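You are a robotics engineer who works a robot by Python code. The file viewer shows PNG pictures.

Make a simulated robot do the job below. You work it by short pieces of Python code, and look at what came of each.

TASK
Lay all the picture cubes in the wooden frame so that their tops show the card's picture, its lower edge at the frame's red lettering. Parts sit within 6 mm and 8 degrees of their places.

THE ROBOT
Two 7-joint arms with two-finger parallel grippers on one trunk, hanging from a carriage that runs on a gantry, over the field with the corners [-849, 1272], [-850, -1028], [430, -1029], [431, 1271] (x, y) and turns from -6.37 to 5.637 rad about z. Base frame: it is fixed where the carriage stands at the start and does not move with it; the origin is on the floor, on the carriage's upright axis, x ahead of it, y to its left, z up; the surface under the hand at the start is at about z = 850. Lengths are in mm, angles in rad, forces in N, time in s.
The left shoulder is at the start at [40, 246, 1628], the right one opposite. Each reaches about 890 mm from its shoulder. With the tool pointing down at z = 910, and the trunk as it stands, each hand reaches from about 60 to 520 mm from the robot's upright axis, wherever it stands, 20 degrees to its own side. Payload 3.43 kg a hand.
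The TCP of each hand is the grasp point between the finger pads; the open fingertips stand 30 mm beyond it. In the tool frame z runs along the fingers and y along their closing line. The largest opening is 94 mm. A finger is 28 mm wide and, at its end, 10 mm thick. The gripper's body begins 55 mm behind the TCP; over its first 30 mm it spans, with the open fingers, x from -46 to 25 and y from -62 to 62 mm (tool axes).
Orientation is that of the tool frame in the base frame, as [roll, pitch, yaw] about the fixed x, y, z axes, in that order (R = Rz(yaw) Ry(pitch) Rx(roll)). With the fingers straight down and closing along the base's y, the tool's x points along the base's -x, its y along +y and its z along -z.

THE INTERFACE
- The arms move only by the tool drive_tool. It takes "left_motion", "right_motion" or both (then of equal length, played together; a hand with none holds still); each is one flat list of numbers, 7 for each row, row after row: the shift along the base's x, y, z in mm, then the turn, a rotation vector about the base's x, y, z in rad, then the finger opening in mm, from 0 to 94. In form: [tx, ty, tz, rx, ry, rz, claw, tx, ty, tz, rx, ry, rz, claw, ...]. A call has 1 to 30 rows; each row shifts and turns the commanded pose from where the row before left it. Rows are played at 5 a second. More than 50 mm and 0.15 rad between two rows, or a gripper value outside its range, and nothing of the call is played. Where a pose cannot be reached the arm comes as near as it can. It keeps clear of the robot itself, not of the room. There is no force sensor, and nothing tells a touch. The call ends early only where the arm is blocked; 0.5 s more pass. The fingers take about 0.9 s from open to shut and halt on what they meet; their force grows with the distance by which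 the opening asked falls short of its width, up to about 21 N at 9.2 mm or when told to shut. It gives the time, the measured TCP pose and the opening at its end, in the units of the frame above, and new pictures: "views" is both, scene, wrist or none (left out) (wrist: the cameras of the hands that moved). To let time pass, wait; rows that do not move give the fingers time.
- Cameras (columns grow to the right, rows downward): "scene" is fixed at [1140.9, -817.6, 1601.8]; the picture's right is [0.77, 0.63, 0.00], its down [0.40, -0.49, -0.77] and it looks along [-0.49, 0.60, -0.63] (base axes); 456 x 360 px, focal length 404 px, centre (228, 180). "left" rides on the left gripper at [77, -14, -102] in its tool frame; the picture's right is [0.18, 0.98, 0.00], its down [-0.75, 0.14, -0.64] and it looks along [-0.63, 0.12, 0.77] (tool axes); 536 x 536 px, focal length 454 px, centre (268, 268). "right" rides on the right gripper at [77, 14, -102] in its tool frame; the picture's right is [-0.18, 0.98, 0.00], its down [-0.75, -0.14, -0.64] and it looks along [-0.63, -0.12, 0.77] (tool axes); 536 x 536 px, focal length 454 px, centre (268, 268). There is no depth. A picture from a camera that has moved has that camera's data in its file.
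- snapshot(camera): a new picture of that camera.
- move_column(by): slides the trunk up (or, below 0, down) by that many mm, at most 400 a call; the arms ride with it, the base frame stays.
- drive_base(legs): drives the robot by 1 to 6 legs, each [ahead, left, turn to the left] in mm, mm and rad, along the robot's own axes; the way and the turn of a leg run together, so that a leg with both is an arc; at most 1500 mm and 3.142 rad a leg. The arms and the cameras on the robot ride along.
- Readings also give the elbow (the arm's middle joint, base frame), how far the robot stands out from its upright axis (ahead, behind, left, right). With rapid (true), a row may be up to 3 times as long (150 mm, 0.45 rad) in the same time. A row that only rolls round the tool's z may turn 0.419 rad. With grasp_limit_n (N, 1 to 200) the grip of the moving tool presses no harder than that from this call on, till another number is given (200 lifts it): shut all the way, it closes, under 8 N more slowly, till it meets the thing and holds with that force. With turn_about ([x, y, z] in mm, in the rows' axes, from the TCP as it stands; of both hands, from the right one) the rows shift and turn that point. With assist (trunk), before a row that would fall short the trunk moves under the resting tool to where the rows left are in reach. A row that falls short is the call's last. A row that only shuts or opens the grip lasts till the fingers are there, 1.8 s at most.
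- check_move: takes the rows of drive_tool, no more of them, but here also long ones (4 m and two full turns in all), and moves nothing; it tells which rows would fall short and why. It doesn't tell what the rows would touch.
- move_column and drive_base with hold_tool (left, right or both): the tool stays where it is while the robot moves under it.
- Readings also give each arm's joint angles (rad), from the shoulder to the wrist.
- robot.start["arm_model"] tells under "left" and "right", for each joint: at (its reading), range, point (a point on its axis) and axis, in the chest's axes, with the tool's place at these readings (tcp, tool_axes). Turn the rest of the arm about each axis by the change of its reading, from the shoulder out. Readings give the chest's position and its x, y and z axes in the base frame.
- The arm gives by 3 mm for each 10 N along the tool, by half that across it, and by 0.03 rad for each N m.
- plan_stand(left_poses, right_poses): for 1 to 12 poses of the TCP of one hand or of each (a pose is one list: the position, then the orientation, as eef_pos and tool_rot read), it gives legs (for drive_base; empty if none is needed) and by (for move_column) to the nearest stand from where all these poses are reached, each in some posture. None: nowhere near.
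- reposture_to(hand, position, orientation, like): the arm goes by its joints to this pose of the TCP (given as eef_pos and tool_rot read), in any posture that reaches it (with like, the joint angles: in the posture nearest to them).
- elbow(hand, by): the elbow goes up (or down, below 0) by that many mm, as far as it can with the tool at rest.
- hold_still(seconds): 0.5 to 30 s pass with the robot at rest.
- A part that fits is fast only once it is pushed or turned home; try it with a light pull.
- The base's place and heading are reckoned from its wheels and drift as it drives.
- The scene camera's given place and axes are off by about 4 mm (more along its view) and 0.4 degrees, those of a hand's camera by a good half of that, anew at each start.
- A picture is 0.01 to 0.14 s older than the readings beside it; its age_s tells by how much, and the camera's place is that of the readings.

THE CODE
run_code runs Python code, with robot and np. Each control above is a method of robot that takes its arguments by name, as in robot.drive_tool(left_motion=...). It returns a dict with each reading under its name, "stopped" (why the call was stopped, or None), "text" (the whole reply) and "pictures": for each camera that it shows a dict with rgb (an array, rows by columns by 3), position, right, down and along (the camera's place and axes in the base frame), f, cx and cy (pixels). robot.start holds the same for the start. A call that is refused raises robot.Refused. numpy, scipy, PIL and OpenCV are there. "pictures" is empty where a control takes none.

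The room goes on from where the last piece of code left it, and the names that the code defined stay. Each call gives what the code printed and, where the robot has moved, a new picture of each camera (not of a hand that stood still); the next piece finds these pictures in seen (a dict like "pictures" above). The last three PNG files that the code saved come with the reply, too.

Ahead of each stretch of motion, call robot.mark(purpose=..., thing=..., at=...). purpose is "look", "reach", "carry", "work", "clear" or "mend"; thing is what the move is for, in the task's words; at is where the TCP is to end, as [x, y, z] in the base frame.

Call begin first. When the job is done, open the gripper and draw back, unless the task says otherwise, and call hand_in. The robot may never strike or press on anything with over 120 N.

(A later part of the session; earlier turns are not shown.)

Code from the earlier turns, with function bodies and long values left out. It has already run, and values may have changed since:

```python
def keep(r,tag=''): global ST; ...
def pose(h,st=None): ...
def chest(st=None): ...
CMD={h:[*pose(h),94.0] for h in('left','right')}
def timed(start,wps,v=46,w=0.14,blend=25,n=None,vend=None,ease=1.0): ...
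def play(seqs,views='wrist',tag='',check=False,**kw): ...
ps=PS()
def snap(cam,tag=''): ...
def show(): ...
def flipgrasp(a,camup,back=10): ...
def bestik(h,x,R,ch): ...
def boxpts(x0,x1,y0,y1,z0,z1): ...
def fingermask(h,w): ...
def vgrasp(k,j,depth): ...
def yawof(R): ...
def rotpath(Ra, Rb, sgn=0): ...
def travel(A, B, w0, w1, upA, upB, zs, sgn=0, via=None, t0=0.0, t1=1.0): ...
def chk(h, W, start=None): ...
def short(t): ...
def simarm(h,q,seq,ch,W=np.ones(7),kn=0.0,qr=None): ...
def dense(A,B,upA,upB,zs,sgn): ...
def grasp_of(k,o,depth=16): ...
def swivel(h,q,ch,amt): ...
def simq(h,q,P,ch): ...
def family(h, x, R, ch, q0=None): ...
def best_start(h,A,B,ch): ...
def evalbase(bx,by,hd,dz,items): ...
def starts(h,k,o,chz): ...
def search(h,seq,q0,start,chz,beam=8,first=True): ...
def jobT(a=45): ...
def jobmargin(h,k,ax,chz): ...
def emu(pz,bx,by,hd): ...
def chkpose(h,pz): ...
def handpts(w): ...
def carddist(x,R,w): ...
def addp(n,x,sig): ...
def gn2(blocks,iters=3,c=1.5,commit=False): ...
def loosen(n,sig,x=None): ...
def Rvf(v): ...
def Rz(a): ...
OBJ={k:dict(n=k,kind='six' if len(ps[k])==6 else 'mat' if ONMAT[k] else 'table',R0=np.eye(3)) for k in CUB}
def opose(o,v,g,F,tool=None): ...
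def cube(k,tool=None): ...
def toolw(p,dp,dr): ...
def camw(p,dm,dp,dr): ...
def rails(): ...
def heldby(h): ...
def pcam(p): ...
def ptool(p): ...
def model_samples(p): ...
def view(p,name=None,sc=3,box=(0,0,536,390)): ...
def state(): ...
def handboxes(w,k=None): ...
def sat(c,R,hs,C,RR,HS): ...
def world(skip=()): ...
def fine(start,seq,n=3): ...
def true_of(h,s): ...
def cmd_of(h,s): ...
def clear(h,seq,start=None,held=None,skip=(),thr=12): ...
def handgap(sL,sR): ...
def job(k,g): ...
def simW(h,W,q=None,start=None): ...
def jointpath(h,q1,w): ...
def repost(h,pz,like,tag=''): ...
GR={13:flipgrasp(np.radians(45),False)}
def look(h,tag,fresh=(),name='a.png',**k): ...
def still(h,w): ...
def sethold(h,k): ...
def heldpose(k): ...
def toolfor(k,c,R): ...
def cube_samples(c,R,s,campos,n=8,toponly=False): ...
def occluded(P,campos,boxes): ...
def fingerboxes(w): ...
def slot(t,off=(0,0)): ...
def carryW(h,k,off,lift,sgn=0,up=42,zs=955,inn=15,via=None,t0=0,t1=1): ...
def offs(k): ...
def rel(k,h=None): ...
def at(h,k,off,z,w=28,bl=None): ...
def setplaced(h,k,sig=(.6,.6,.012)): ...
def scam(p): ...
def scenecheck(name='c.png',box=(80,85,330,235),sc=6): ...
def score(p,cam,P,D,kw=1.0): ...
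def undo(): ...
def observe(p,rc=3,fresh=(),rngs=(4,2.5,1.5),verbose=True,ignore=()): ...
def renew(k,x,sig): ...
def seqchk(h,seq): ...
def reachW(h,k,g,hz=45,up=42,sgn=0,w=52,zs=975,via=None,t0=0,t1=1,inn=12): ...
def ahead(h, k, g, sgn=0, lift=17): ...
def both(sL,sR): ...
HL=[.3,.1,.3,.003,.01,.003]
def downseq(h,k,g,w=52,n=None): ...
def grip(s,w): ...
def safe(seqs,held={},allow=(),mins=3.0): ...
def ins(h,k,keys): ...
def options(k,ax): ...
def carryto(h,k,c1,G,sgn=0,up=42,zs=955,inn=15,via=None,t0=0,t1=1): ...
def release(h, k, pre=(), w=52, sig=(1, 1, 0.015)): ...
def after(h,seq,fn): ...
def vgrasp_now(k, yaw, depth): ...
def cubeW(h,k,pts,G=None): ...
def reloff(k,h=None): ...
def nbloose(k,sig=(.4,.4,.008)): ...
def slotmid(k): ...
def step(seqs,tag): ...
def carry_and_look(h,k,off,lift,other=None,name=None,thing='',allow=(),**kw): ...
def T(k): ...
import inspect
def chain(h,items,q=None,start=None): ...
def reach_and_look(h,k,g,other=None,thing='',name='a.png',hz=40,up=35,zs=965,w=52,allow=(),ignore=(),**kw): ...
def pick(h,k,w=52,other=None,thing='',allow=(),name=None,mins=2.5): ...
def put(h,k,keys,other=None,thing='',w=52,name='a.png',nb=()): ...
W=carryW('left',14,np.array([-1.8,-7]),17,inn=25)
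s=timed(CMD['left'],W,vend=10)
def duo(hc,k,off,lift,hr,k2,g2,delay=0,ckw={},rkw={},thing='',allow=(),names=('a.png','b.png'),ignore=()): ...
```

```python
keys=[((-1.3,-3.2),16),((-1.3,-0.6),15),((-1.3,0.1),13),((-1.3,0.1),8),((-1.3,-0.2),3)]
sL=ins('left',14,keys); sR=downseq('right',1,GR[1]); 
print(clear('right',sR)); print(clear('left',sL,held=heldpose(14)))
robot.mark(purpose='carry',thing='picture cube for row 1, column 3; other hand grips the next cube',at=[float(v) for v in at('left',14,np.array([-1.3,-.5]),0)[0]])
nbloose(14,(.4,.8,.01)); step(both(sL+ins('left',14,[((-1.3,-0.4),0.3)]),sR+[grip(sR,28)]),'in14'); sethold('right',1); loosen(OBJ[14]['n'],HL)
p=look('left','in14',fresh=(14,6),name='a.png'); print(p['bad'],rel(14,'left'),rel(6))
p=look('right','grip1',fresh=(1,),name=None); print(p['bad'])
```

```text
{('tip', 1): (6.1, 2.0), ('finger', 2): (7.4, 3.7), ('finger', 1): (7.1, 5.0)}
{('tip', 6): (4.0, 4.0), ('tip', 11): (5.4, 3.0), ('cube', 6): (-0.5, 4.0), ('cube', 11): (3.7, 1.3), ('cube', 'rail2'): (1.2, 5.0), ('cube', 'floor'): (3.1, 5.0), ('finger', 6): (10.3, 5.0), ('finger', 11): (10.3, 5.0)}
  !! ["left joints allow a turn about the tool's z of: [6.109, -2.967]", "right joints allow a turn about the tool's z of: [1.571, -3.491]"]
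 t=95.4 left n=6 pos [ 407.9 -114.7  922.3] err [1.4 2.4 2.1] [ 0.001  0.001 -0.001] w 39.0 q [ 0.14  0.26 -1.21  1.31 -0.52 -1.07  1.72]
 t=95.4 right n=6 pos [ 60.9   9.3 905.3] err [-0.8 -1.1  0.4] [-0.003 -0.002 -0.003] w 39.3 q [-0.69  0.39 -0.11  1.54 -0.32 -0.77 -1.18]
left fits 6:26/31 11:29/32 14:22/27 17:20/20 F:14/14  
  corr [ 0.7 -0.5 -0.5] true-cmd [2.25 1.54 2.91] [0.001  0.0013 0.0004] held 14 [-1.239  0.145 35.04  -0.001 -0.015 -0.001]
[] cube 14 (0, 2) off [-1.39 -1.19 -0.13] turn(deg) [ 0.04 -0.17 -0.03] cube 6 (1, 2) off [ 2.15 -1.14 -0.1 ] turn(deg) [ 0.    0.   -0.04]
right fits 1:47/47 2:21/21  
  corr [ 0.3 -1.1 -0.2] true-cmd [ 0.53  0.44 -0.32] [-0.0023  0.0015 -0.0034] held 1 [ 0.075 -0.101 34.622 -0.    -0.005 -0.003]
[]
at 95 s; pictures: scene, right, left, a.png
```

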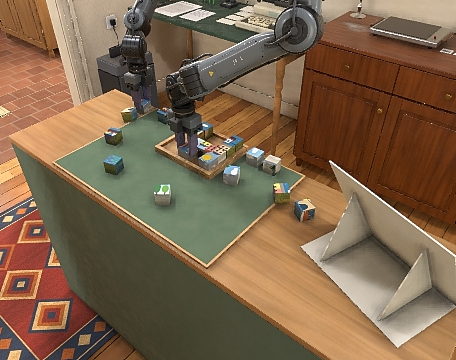

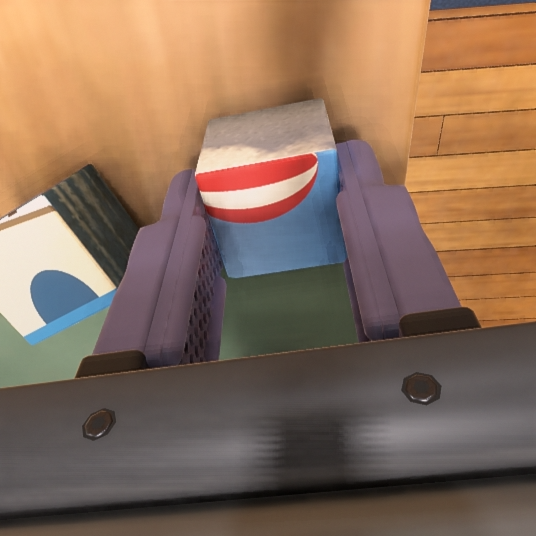

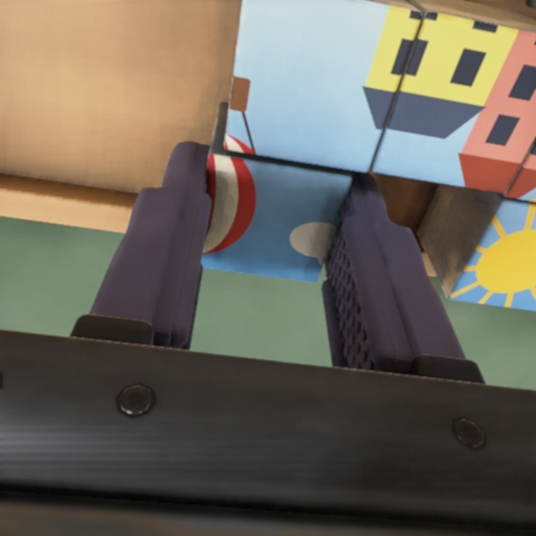

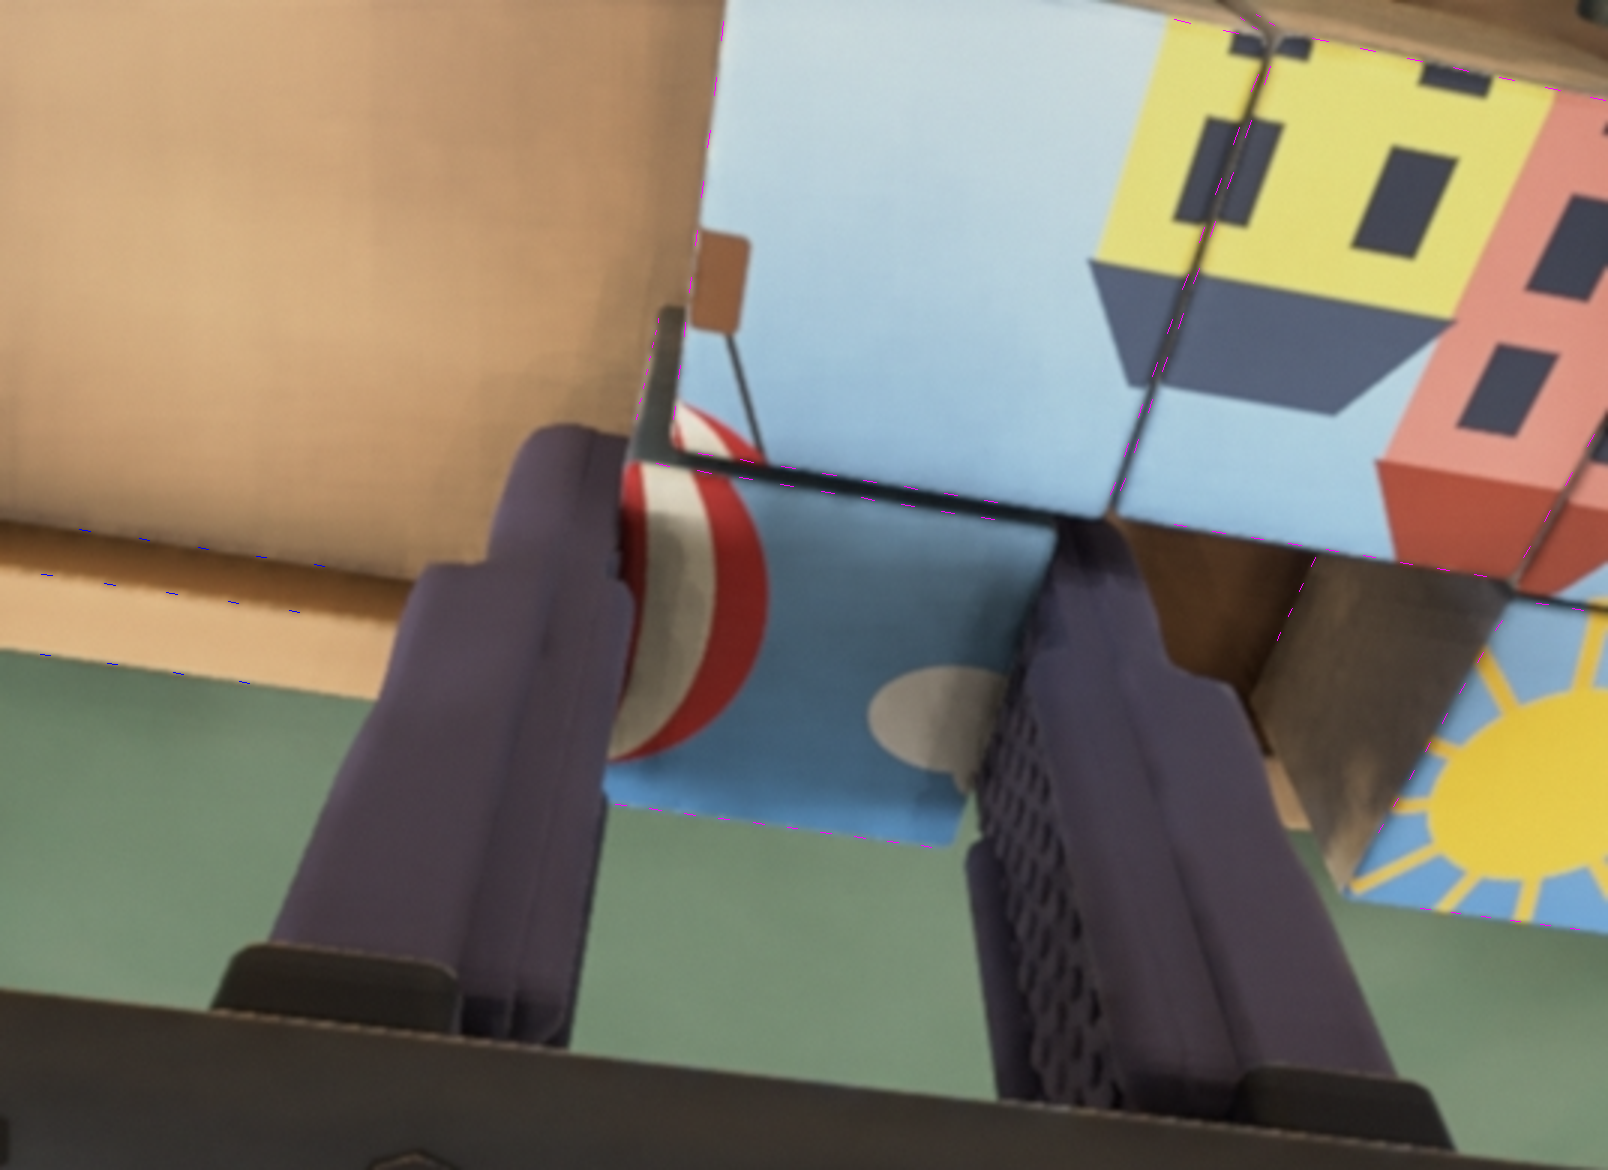

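```python
s=search('left',[(15,'y'),(12,'x'),(16,None),(20,None),(19,None)],ST['left_joint angles'],pose('left'),chest(),beam=10,first=False)
chain('left',[(15,3,0,0),(12,1,0,0),(16,2,0,0),(20,2,0,0),(19,1,0,0)]); print()
chain('left',[(15,1,0,0),(12,1,0,0),(16,2,0,0),(20,2,0,0),(19,1,0,0)]); print()
W=carryW('right',1,np.array([-6,4]),15,inn=22,sgn=1); print(simW('right',W)); s=timed(CMD['right'],W,vend=10); print(len(s),np.degrees(yawof(s[-1][1])))
```

```text
(15, ('v', 3), 'rows', 25, -115, 180, 4, 15, 0.63, 0.23)
    (12, ('v', 1), 'rows', -48, 138, -90, 7, 18, 0.31, 0.33)
    (16, ('v', 2), 'rows', -88, 88, -90, 11, 11, 0.33, 0.35)
    (20, ('v', 2), 'rows', -33, -147, 90, 8, 19, 0.66, 0.44)
    (19, ('v', 1), 'rows', 43, 47, 180, 8, 7, 0.42, 0.41)
15 3 -65 180 6 18 m 0.66 1 0.41 1 el 305 217 [ 0.46  0.01 -1.65  1.05 -0.75 -0.86  0.75]
12 1 131 -90 8 21 m 0.42 1 0.44 4 el 222 242 [ 0.19  0.08 -1.4   1.17 -0.45 -1.09  1.85]
16 2 -178 -90 13 15 m 0.32 2 0.31 2 el 246 344 [ 0.29  0.38 -1.43  1.39 -0.62 -0.95  2.01]
20 2 -123 90 10 22 m 0.72 4 0.44 2 el 348 262 [ 0.62  0.13 -2.12  1.38 -0.69 -0.8  -0.37]
19 1 133 180 9 10 m 0.34 2 0.33 2 el 267 341 [ 0.41  0.37 -1.82  1.48 -0.55 -0.95  0.75]

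15 1 115 0 21 18 m 0.44 2 0.07 2 el 305 126 [ 0.86 -0.3  -2.49  1.07 -0.7  -0.31 -1.54]
12 1 131 -90 18 21 m 0.09 2 0.44 4 el 129 242 [ 0.18  0.08 -1.38  1.18 -0.43 -1.1   1.81]
16 2 -178 -90 13 15 m 0.35 2 0.33 2 el 247 344 [ 0.27  0.38 -1.4   1.39 -0.61 -0.96  1.97]
20 2 -123 90 10 22 m 0.73 4 0.47 2 el 348 267 [ 0.6   0.14 -2.1   1.38 -0.68 -0.82 -0.4 ]
19 1 133 180 9 10 m 0.38 2 0.37 2 el 271 343 [ 0.39  0.38 -1.79  1.48 -0.54 -0.96  0.72]

(array([ 0.26,  0.29, -1.36,  1.37, -0.66, -1.03, -2.81]), array([0.38, 0.7 , 1.2 , 0.67, 0.73, 0.84, 0.19]), 315)
25 179.97196804057475
at 95 s; pictures: none, as the robot has not moved
```

```python
def duo(hc,k,off,lift,hr,k2,g2,delay=0,ckw={},rkw={},thing='',allow=(),names=('a.png','b.png'),ignore=(),opening=0,dry=False):
    GR[k2]=g2; rk=dict(hz=40,up=35,zs=965,w=52); rk.update(rkw)
    s0=[still(hr,52)]*opening if opening else []
    mk=lambda:timed(CMD[hr],reachW(hr,k2,g2,**rk),vend=14)
    sr=after(hr,s0,mk) if s0 else mk()
    sc=[list(CMD[hc])]*delay+timed(CMD[hc],carryW(hc,k,np.array(off,float),lift,**ckw),vend=10)
    seqs={hc:sc,hr:sr}; kc=CMD[hr]
    if opening: CMD[hr]=s0[0]
    try: ok=safe(seqs,allow=[('cube','mat'),('cube','table')]+list(allow))
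    finally: CMD[hr]=kc
    if not ok or dry: return None
    robot.mark(purpose='carry',thing=thing,at=[float(v) for v in sc[-1][0]])
    c0=cube(k2)[0]; step(seqs,'hov%d'%k); loosen(OBJ[k]['n'],HL)
    p=look(hc,'hov%d'%k,fresh=(k,),name=names[0]); print('bad',p['bad']); print(rel(k,hc),slotmid(k))
    p2=look(hr,'pre%d'%k2,name=names[1],ignore=ignore); print('bad',p2['bad'],'moved',(cube(k2)[0]-c0).round(1)); return p,p2
setplaced('left',14)
r=duo('right',1,(-5,5),15,'left',15,vgrasp(15,3,15),opening=4,ckw=dict(inn=25,sgn=1,via=[(230,-90,965)]),thing='picture cube for row 1, column 4; other hand goes to the next cube')
```

```text
right 25 {'cube-mat': (5.8, 0.3), 'cube-table': (7.5, 0.3), 'cube-14': (4.8, 24.0), 'cube-6': (8.3, 24.0), 'tip-14': (10.5, 25.0), 'cube-rail2': (6.4, 25.0)}
left 11 {'tip-6': (5.7, 0.3), 'tip-14': (5.9, 4.0), 'finger-6': (7.5, 0.3), 'finger-14': (6.8, 4.0), 'tip-11': (6.4, 4.7), 'finger-11': (7.5, 0.3)}
hands (48, 'wrist', 'cam', 24.0)
25 rows: every row is in reach
  !! ["left joints allow a turn about the tool's z of: [6.283, -2.793]", "right joints allow a turn about the tool's z of: [3.84, -1.396]"]
 t=100.8 right n=25 pos [ 363.6 -110.5  938.7] err [-0.   0.1  0.6] [-0.003  0.003  0.001] w 39.0 q [ 0.35  0.29 -1.48  1.36 -0.71 -0.98 -2.66]
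 t=100.8 left n=25 pos [ 574.  -106.   952.4] err [1.1 1.9 2.5] [-0.    -0.005 -0.003] w 51.9 q [-0.12  0.65 -0.92  1.66 -0.52 -1.01  1.97]
right fits 1:35/35 3:4/5 5:43/47 6:26/26 14:23/24 F:27/35  
  corr [-0.2 -0.5  0.1] true-cmd [-0.93  0.13  0.36] [-0.0036  0.0041  0.    ] held 1 [-0.032  0.005 34.855 -0.004 -0.006 -0.005]
bad []
cube 1 (0, 3) off [-6.68  4.58 15.44] turn(deg) [-0.29  0.17  0.28] [(None, -0.57), (None, None)]
left fits 8:13/15 15:65/70 17:32/36 19:13/20 F:1/8  
  corr [ 0.5 -0.5 -1.2] true-cmd [1.35 1.54 2.18] [ 0.0011 -0.0065 -0.0033]
bad [] moved [-0. -0.  0.]
at 101 s; pictures: scene, right, left, a.png, b.png
```

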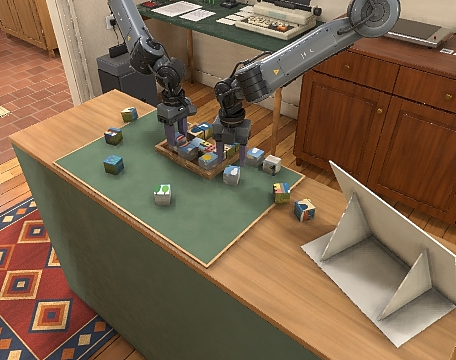

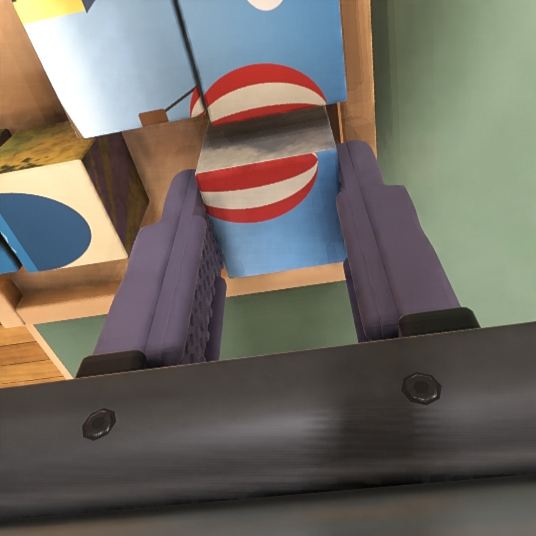

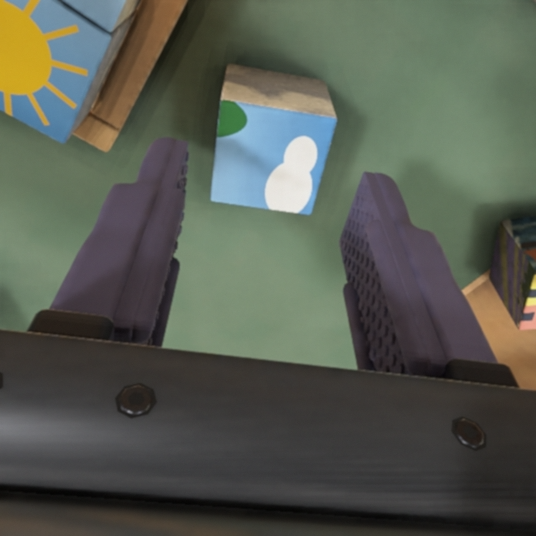

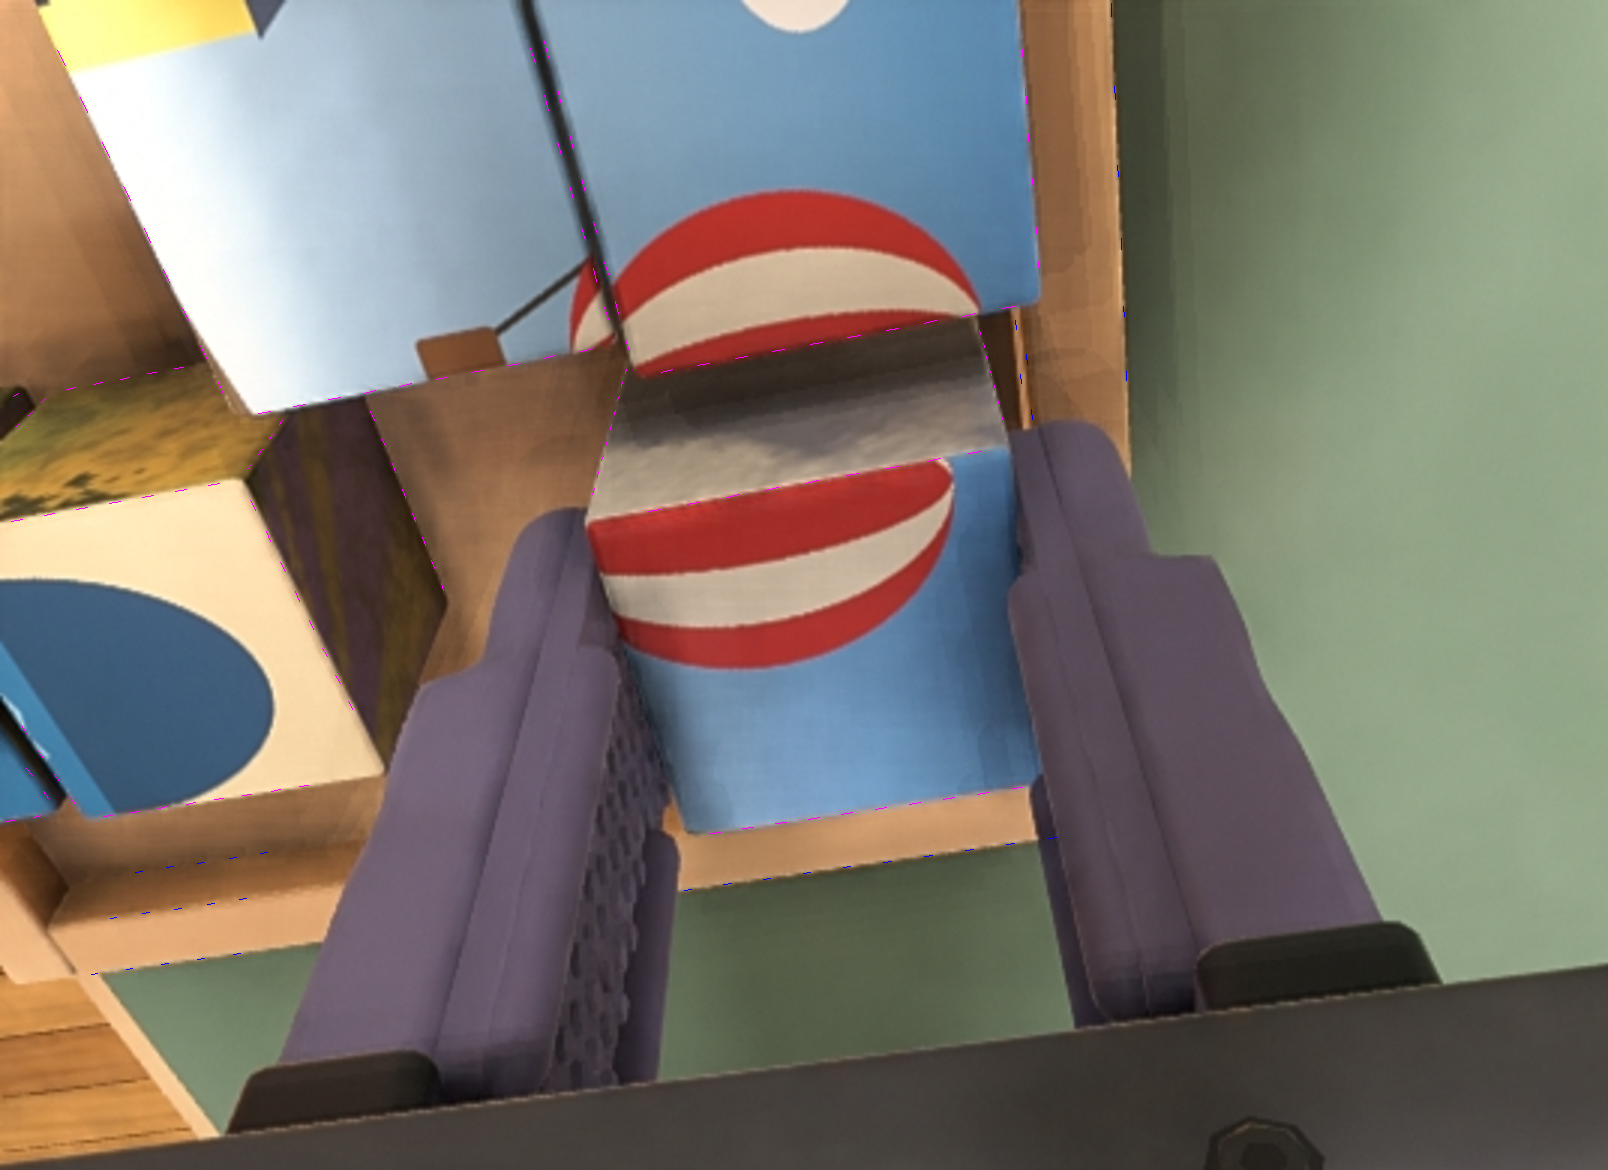

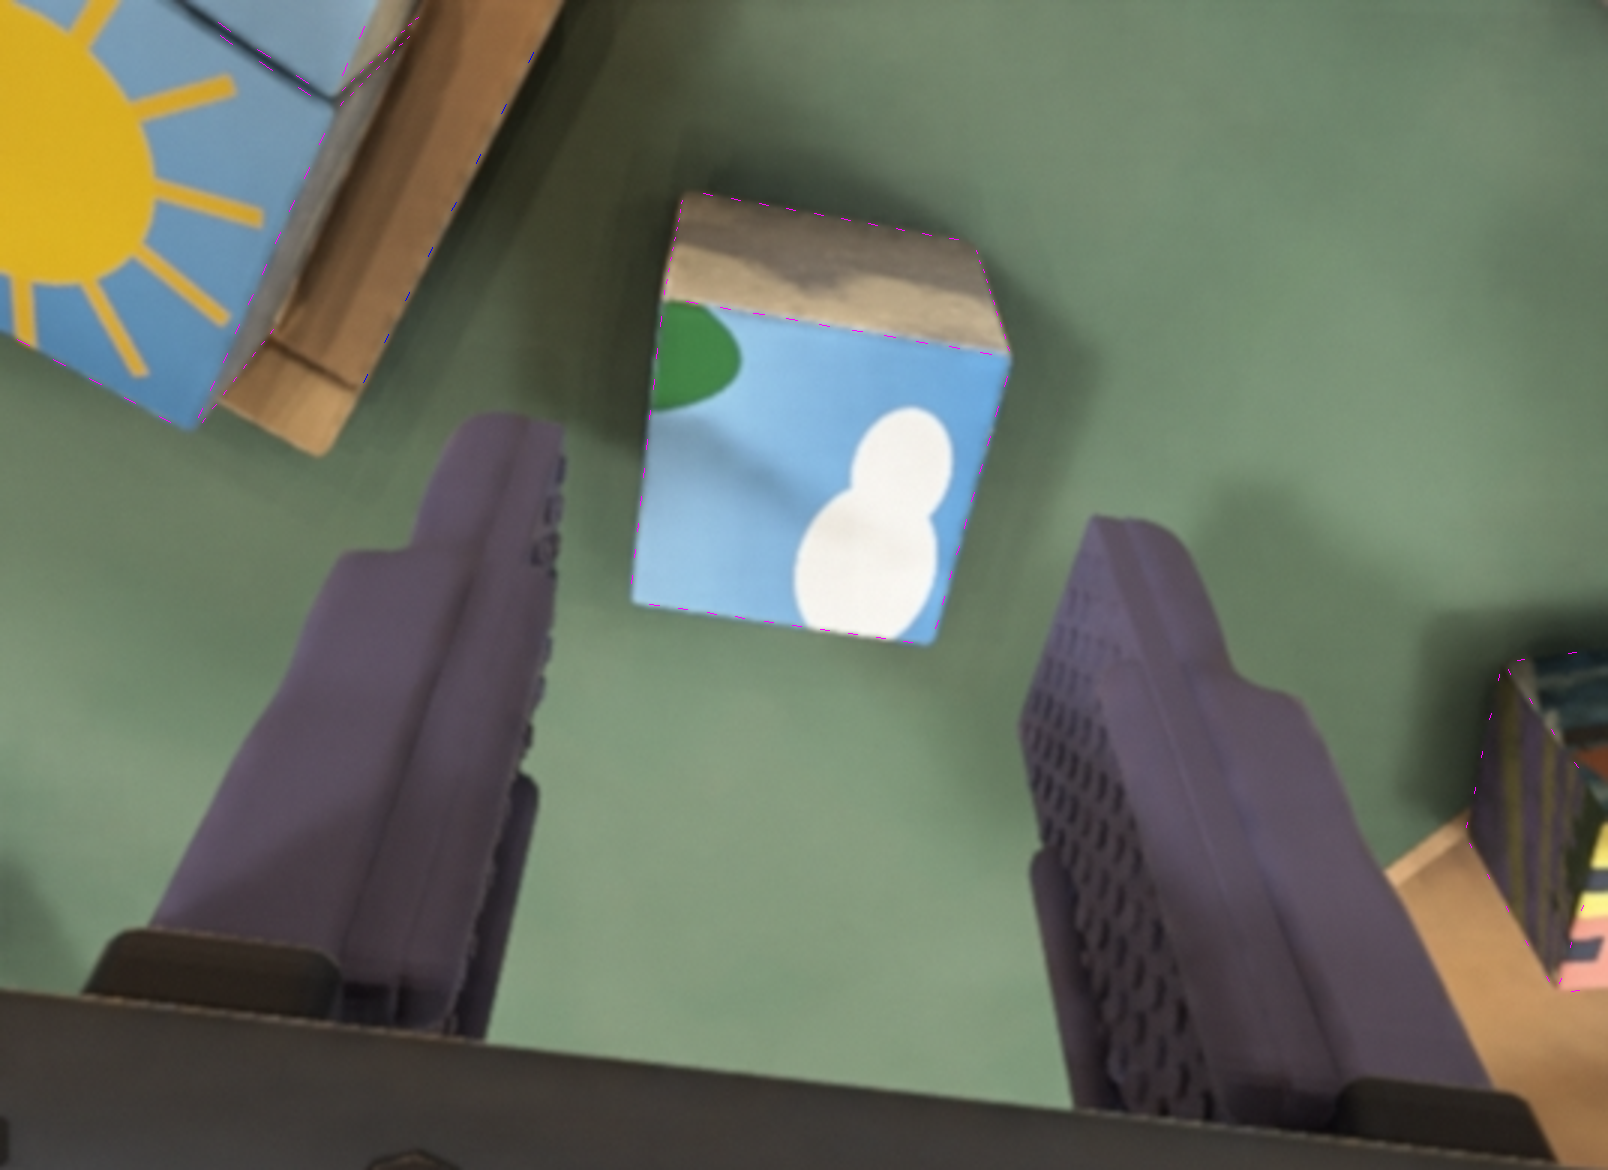

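```python
def put_pick(h,k,keys,h2,k2,thing='',w2=52,nb=(),name='a.png',w=52):
    pre=ins(h,k,keys); s2=downseq(h2,k2,GR[k2],w=w2)
    while len(pre)<len(s2): pre.append(pre[-1])
    while len(s2)<len(pre): s2.append(s2[-1])
    print(clear(h,pre+[grip(pre,w)],held=None,skip=(k,),thr=6),clear(h2,s2,thr=8)); r=play({h:pre,h2:s2},check=True)
    if 'every row' not in r['text']: return
    robot.mark(purpose='carry',thing=thing,at=[float(v) for v in pre[-1][0]])
    nbloose(k); step({h:release(h,k,pre,w=w),h2:s2+[grip(s2,28)]},'put%d'%k); sethold(h2,k2)
    p=look(h,'put%d'%k,fresh=(k,),name=name); print('bad',p['bad'])
    for j in (k,)+tuple(nb): print(rel(j))
    p2=look(h2,'grip%d'%k2,fresh=(k2,),name=None); print('bad',p2['bad']); return p,p2
r=put_pick('right',1,[((-5.5,3.6),10),((-3.8,2),4),((-1.8,0.3),1.2),((-0.6,-0.7),0.2),((-0.5,-0.9),0)],'left',15,thing='picture cube for row 1, column 4; other hand grips the next cube',nb=(14,6))
```

```text
{('tip', 14): (5.7, 4.7)} {('tip', 15): (6.1, 5.0), ('finger', 15): (7.1, 5.0)}
5 rows: every row is in reach
  !! ["left joints allow a turn about the tool's z of: [6.109, -2.793]", "right joints allow a turn about the tool's z of: [3.84, -1.396]"]
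 t=102.8 right n=6 pos [ 369.5 -116.1  923.4] err [-0.2  0.1  0.8] [-0.004 -0.002  0.003] w 51.6 q [ 0.39  0.24 -1.55  1.27 -0.69 -0.9  -2.63]
 t=102.8 left n=6 pos [ 575.2 -105.4  913.1] err [1.4 2.5 2.5] [-0.001 -0.002  0.001] w 39.0 q [-0.09  0.6  -0.97  1.51 -0.41 -0.91  1.89]
right fits 1:29/30 5:25/25 6:31/34 11:5/6 14:22/25 F:36/43  
  corr [-0.8  0.1  1.2] true-cmd [-0.87  0.34  1.36] [-0.0044 -0.0018  0.0037]
bad []
cube 1 (0, 3) off [-0.23 -0.43 -0.1 ] turn(deg) [ 0.    0.   -0.02]
cube 14 (0, 2) off [-1.8  -0.63 -0.1 ] turn(deg) [ 0.    0.   -0.11]
cube 6 (1, 2) off [ 1.83 -0.91 -0.1 ] turn(deg) [0.   0.   0.16]
left fits 8:14/16 15:44/45 17:21/29 19:5/12 F:0/12 BAD [19, 'F']
  corr [ 0.5 -0.3 -0.9] true-cmd [1.6  2.47 2.6 ] [-0.0001 -0.0024  0.0001] held 15 [-0.718 -0.04  34.475 -0.003 -0.009  0.   ]
bad [19, 'F']
at 103 s; pictures: scene, right, left, a.png
```

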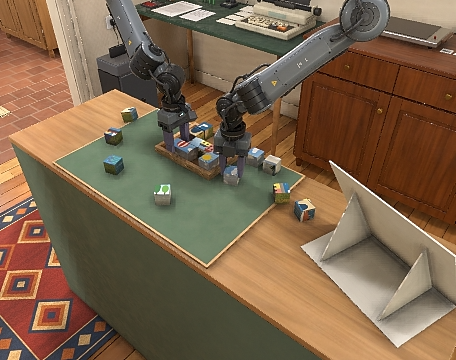

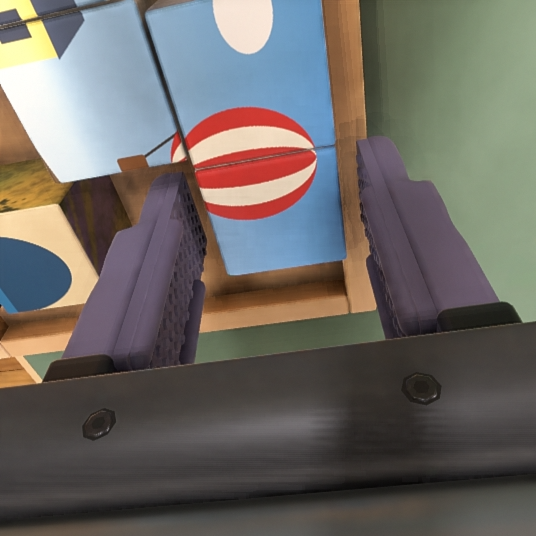

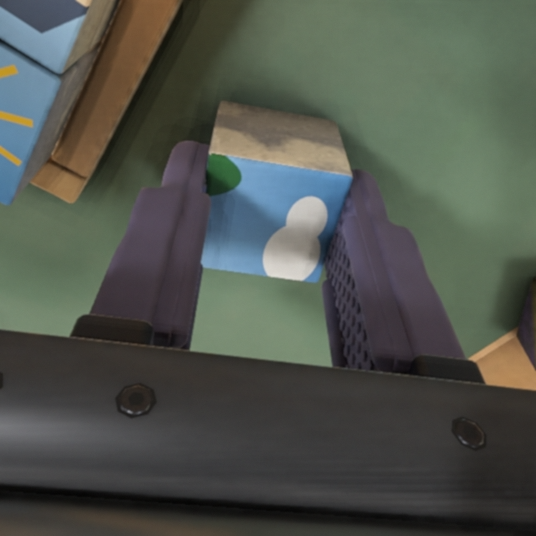

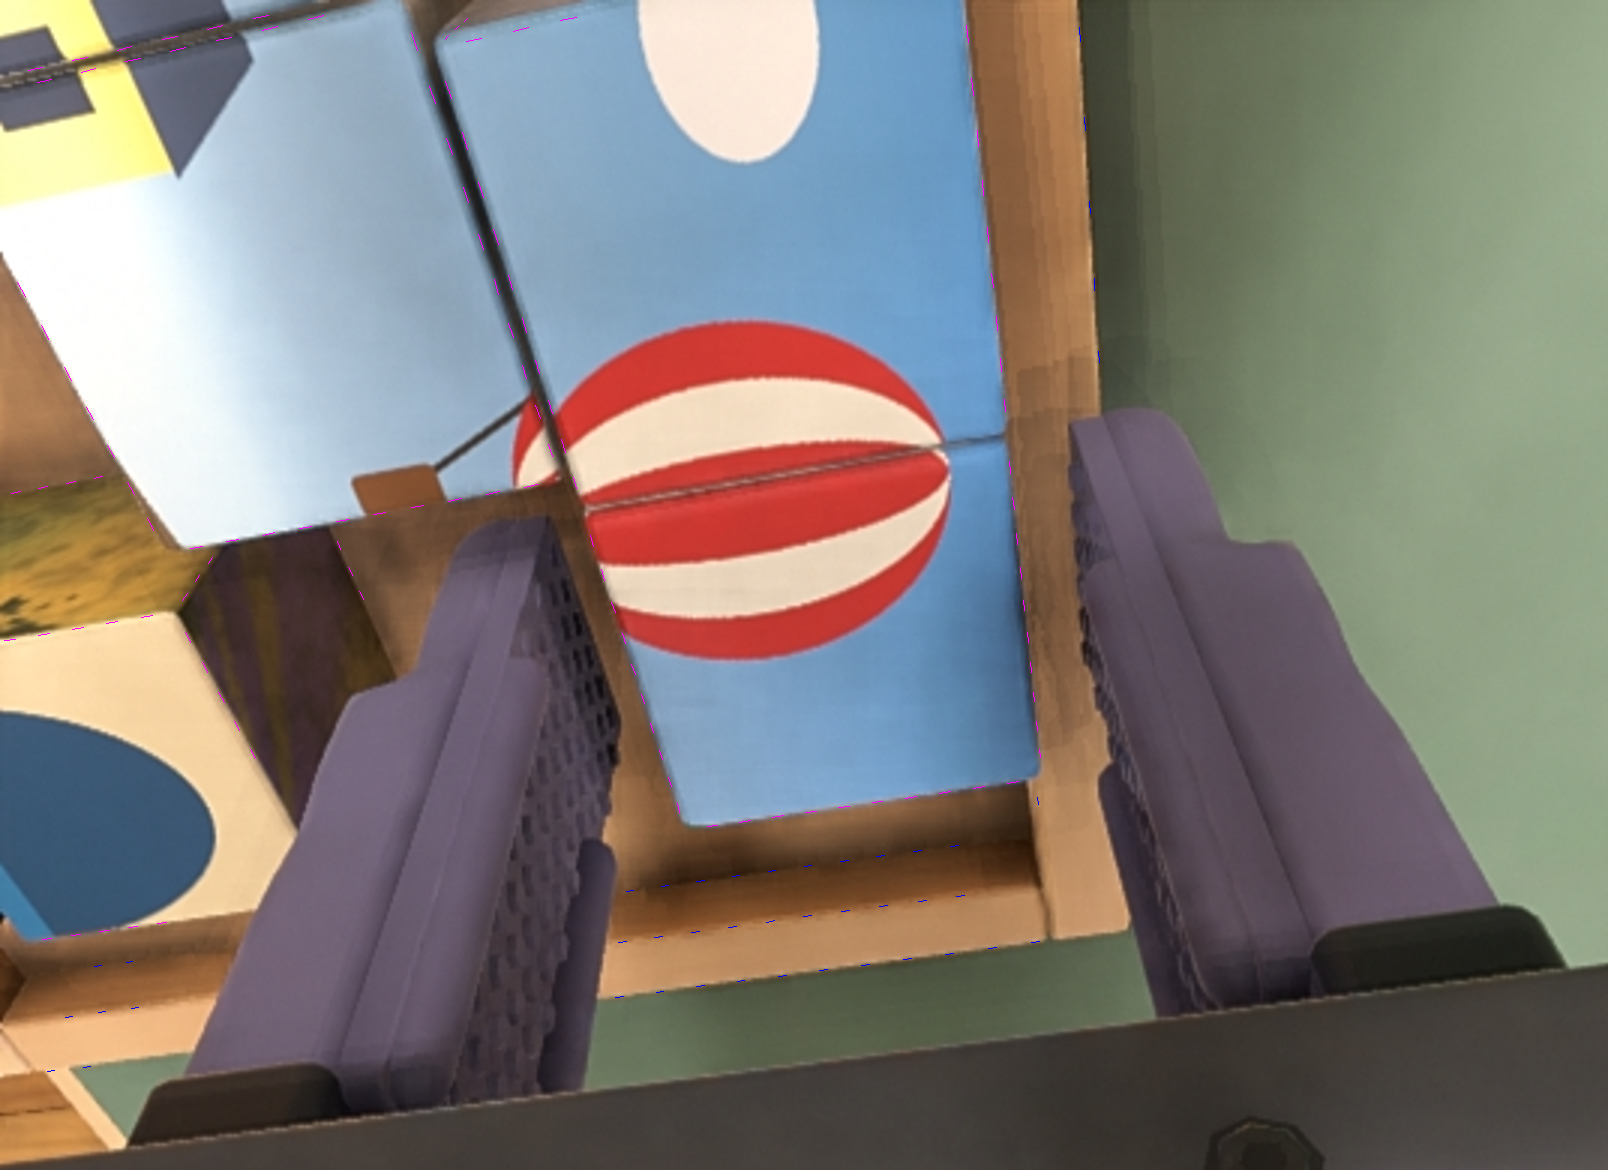

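```python
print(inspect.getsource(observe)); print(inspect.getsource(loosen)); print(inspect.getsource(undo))
p=snap('left','chk'); view(p,'b.png')
```

```text
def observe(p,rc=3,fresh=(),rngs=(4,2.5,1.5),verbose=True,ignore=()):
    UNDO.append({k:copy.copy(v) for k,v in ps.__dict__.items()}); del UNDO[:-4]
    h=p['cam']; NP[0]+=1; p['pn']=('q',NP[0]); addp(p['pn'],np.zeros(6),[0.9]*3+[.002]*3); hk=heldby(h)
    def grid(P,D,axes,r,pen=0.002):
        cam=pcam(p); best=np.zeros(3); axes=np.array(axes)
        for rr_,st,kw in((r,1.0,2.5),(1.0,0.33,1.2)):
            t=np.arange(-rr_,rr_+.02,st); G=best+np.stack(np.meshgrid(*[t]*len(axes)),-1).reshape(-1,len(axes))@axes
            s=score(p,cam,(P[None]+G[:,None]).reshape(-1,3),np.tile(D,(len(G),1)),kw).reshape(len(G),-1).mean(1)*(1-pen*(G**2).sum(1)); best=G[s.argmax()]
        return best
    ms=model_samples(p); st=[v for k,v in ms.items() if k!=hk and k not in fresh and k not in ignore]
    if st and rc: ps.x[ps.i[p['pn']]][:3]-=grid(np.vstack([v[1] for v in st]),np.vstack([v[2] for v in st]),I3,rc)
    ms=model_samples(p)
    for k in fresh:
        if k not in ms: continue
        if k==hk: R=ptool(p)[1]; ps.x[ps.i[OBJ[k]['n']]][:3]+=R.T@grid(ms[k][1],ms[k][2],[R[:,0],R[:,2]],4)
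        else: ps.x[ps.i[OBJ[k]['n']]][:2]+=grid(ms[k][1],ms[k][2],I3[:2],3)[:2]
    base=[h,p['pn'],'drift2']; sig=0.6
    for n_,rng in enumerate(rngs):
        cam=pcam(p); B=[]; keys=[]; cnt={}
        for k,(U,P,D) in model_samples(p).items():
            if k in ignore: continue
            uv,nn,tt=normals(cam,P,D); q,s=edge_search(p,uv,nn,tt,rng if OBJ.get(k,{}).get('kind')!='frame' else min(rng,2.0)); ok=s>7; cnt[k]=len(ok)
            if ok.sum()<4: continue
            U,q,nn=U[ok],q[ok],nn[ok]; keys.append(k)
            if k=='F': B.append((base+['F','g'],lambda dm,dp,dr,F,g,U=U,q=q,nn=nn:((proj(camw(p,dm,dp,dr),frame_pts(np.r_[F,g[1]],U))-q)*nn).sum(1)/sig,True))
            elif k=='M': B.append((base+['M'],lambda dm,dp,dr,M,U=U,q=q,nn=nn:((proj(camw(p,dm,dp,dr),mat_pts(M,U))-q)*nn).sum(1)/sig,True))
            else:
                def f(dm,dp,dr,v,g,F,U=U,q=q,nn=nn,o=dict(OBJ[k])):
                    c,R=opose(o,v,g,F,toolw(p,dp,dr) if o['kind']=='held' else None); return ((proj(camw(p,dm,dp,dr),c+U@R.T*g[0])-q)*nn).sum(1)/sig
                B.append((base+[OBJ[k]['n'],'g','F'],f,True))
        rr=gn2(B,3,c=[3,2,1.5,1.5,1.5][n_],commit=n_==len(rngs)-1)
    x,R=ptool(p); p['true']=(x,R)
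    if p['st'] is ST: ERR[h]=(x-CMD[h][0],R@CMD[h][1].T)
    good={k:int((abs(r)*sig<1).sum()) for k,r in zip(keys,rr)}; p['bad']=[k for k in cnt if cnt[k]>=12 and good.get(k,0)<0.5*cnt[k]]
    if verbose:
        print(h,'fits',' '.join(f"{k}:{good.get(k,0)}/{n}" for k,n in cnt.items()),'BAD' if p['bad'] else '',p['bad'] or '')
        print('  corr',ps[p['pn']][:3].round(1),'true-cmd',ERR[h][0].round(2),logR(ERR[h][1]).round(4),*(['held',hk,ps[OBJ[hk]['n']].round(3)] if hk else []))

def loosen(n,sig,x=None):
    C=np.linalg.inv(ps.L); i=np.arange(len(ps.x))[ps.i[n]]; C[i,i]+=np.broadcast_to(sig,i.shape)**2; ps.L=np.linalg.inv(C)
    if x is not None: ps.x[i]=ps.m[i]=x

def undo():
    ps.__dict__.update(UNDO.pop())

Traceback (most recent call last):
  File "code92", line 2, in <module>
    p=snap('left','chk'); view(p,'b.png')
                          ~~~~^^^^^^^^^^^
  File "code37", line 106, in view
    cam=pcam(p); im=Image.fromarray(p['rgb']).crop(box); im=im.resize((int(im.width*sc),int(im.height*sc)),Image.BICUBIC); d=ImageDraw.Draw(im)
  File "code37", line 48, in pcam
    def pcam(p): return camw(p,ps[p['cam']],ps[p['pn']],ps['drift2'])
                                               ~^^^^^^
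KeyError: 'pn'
at 103 s; pictures: none, as the robot has not moved
```

```python
undo(); 
for k in (14,1): loosen(OBJ[k]['n'],(1.2,.4,.01))
ps.x[ps.i[OBJ[14]['n']]][0]+=1.5; ps.m[ps.i[OBJ[14]['n']]][0]+=1.5
p=look('right','chk',name='a.png'); print(rel(14),rel(1),rel(6),rel(11),sep='\n')
p=look('left','chk',fresh=(15,),name='b.png'); print(rel(17),rel(8),sep='\n')
```

```text
right fits 1:27/30 5:25/25 6:31/34 11:5/6 14:32/33 F:36/44  
  corr [-0.8  0.1  1.1] true-cmd [-0.85  0.33  1.31] [-0.0043 -0.0017  0.0039]
cube 14 (0, 2) off [-1.02 -0.63 -0.1 ] turn(deg) [ 0.    0.   -0.11]
cube 1 (0, 3) off [-0.22 -0.42 -0.1 ] turn(deg) [0.   0.   0.03]
cube 6 (1, 2) off [ 1.83 -0.93 -0.1 ] turn(deg) [0.   0.   0.18]
cube 11 (1, 1) off [ 1.19 -0.33 -0.1 ] turn(deg) [0.   0.   0.11]
left fits 8:14/16 15:43/45 17:21/29 19:5/12 F:0/12 BAD [19, 'F']
  corr [ 0.5 -0.4 -0.9] true-cmd [1.59 2.42 2.53] [-0.0001 -0.0026 -0.0001] held 15 [-0.718 -0.032 34.449 -0.003 -0.009  0.   ]
cube 17 (0, 0) off [ 0.94 -0.64 -0.1 ] turn(deg) [ 0.    0.   -0.04]
cube 8 (1, 0) off [ 0.48 -1.28 -0.1 ] turn(deg) [ 0.    0.   -0.41]
at 103 s; pictures: a.png, b.png
```

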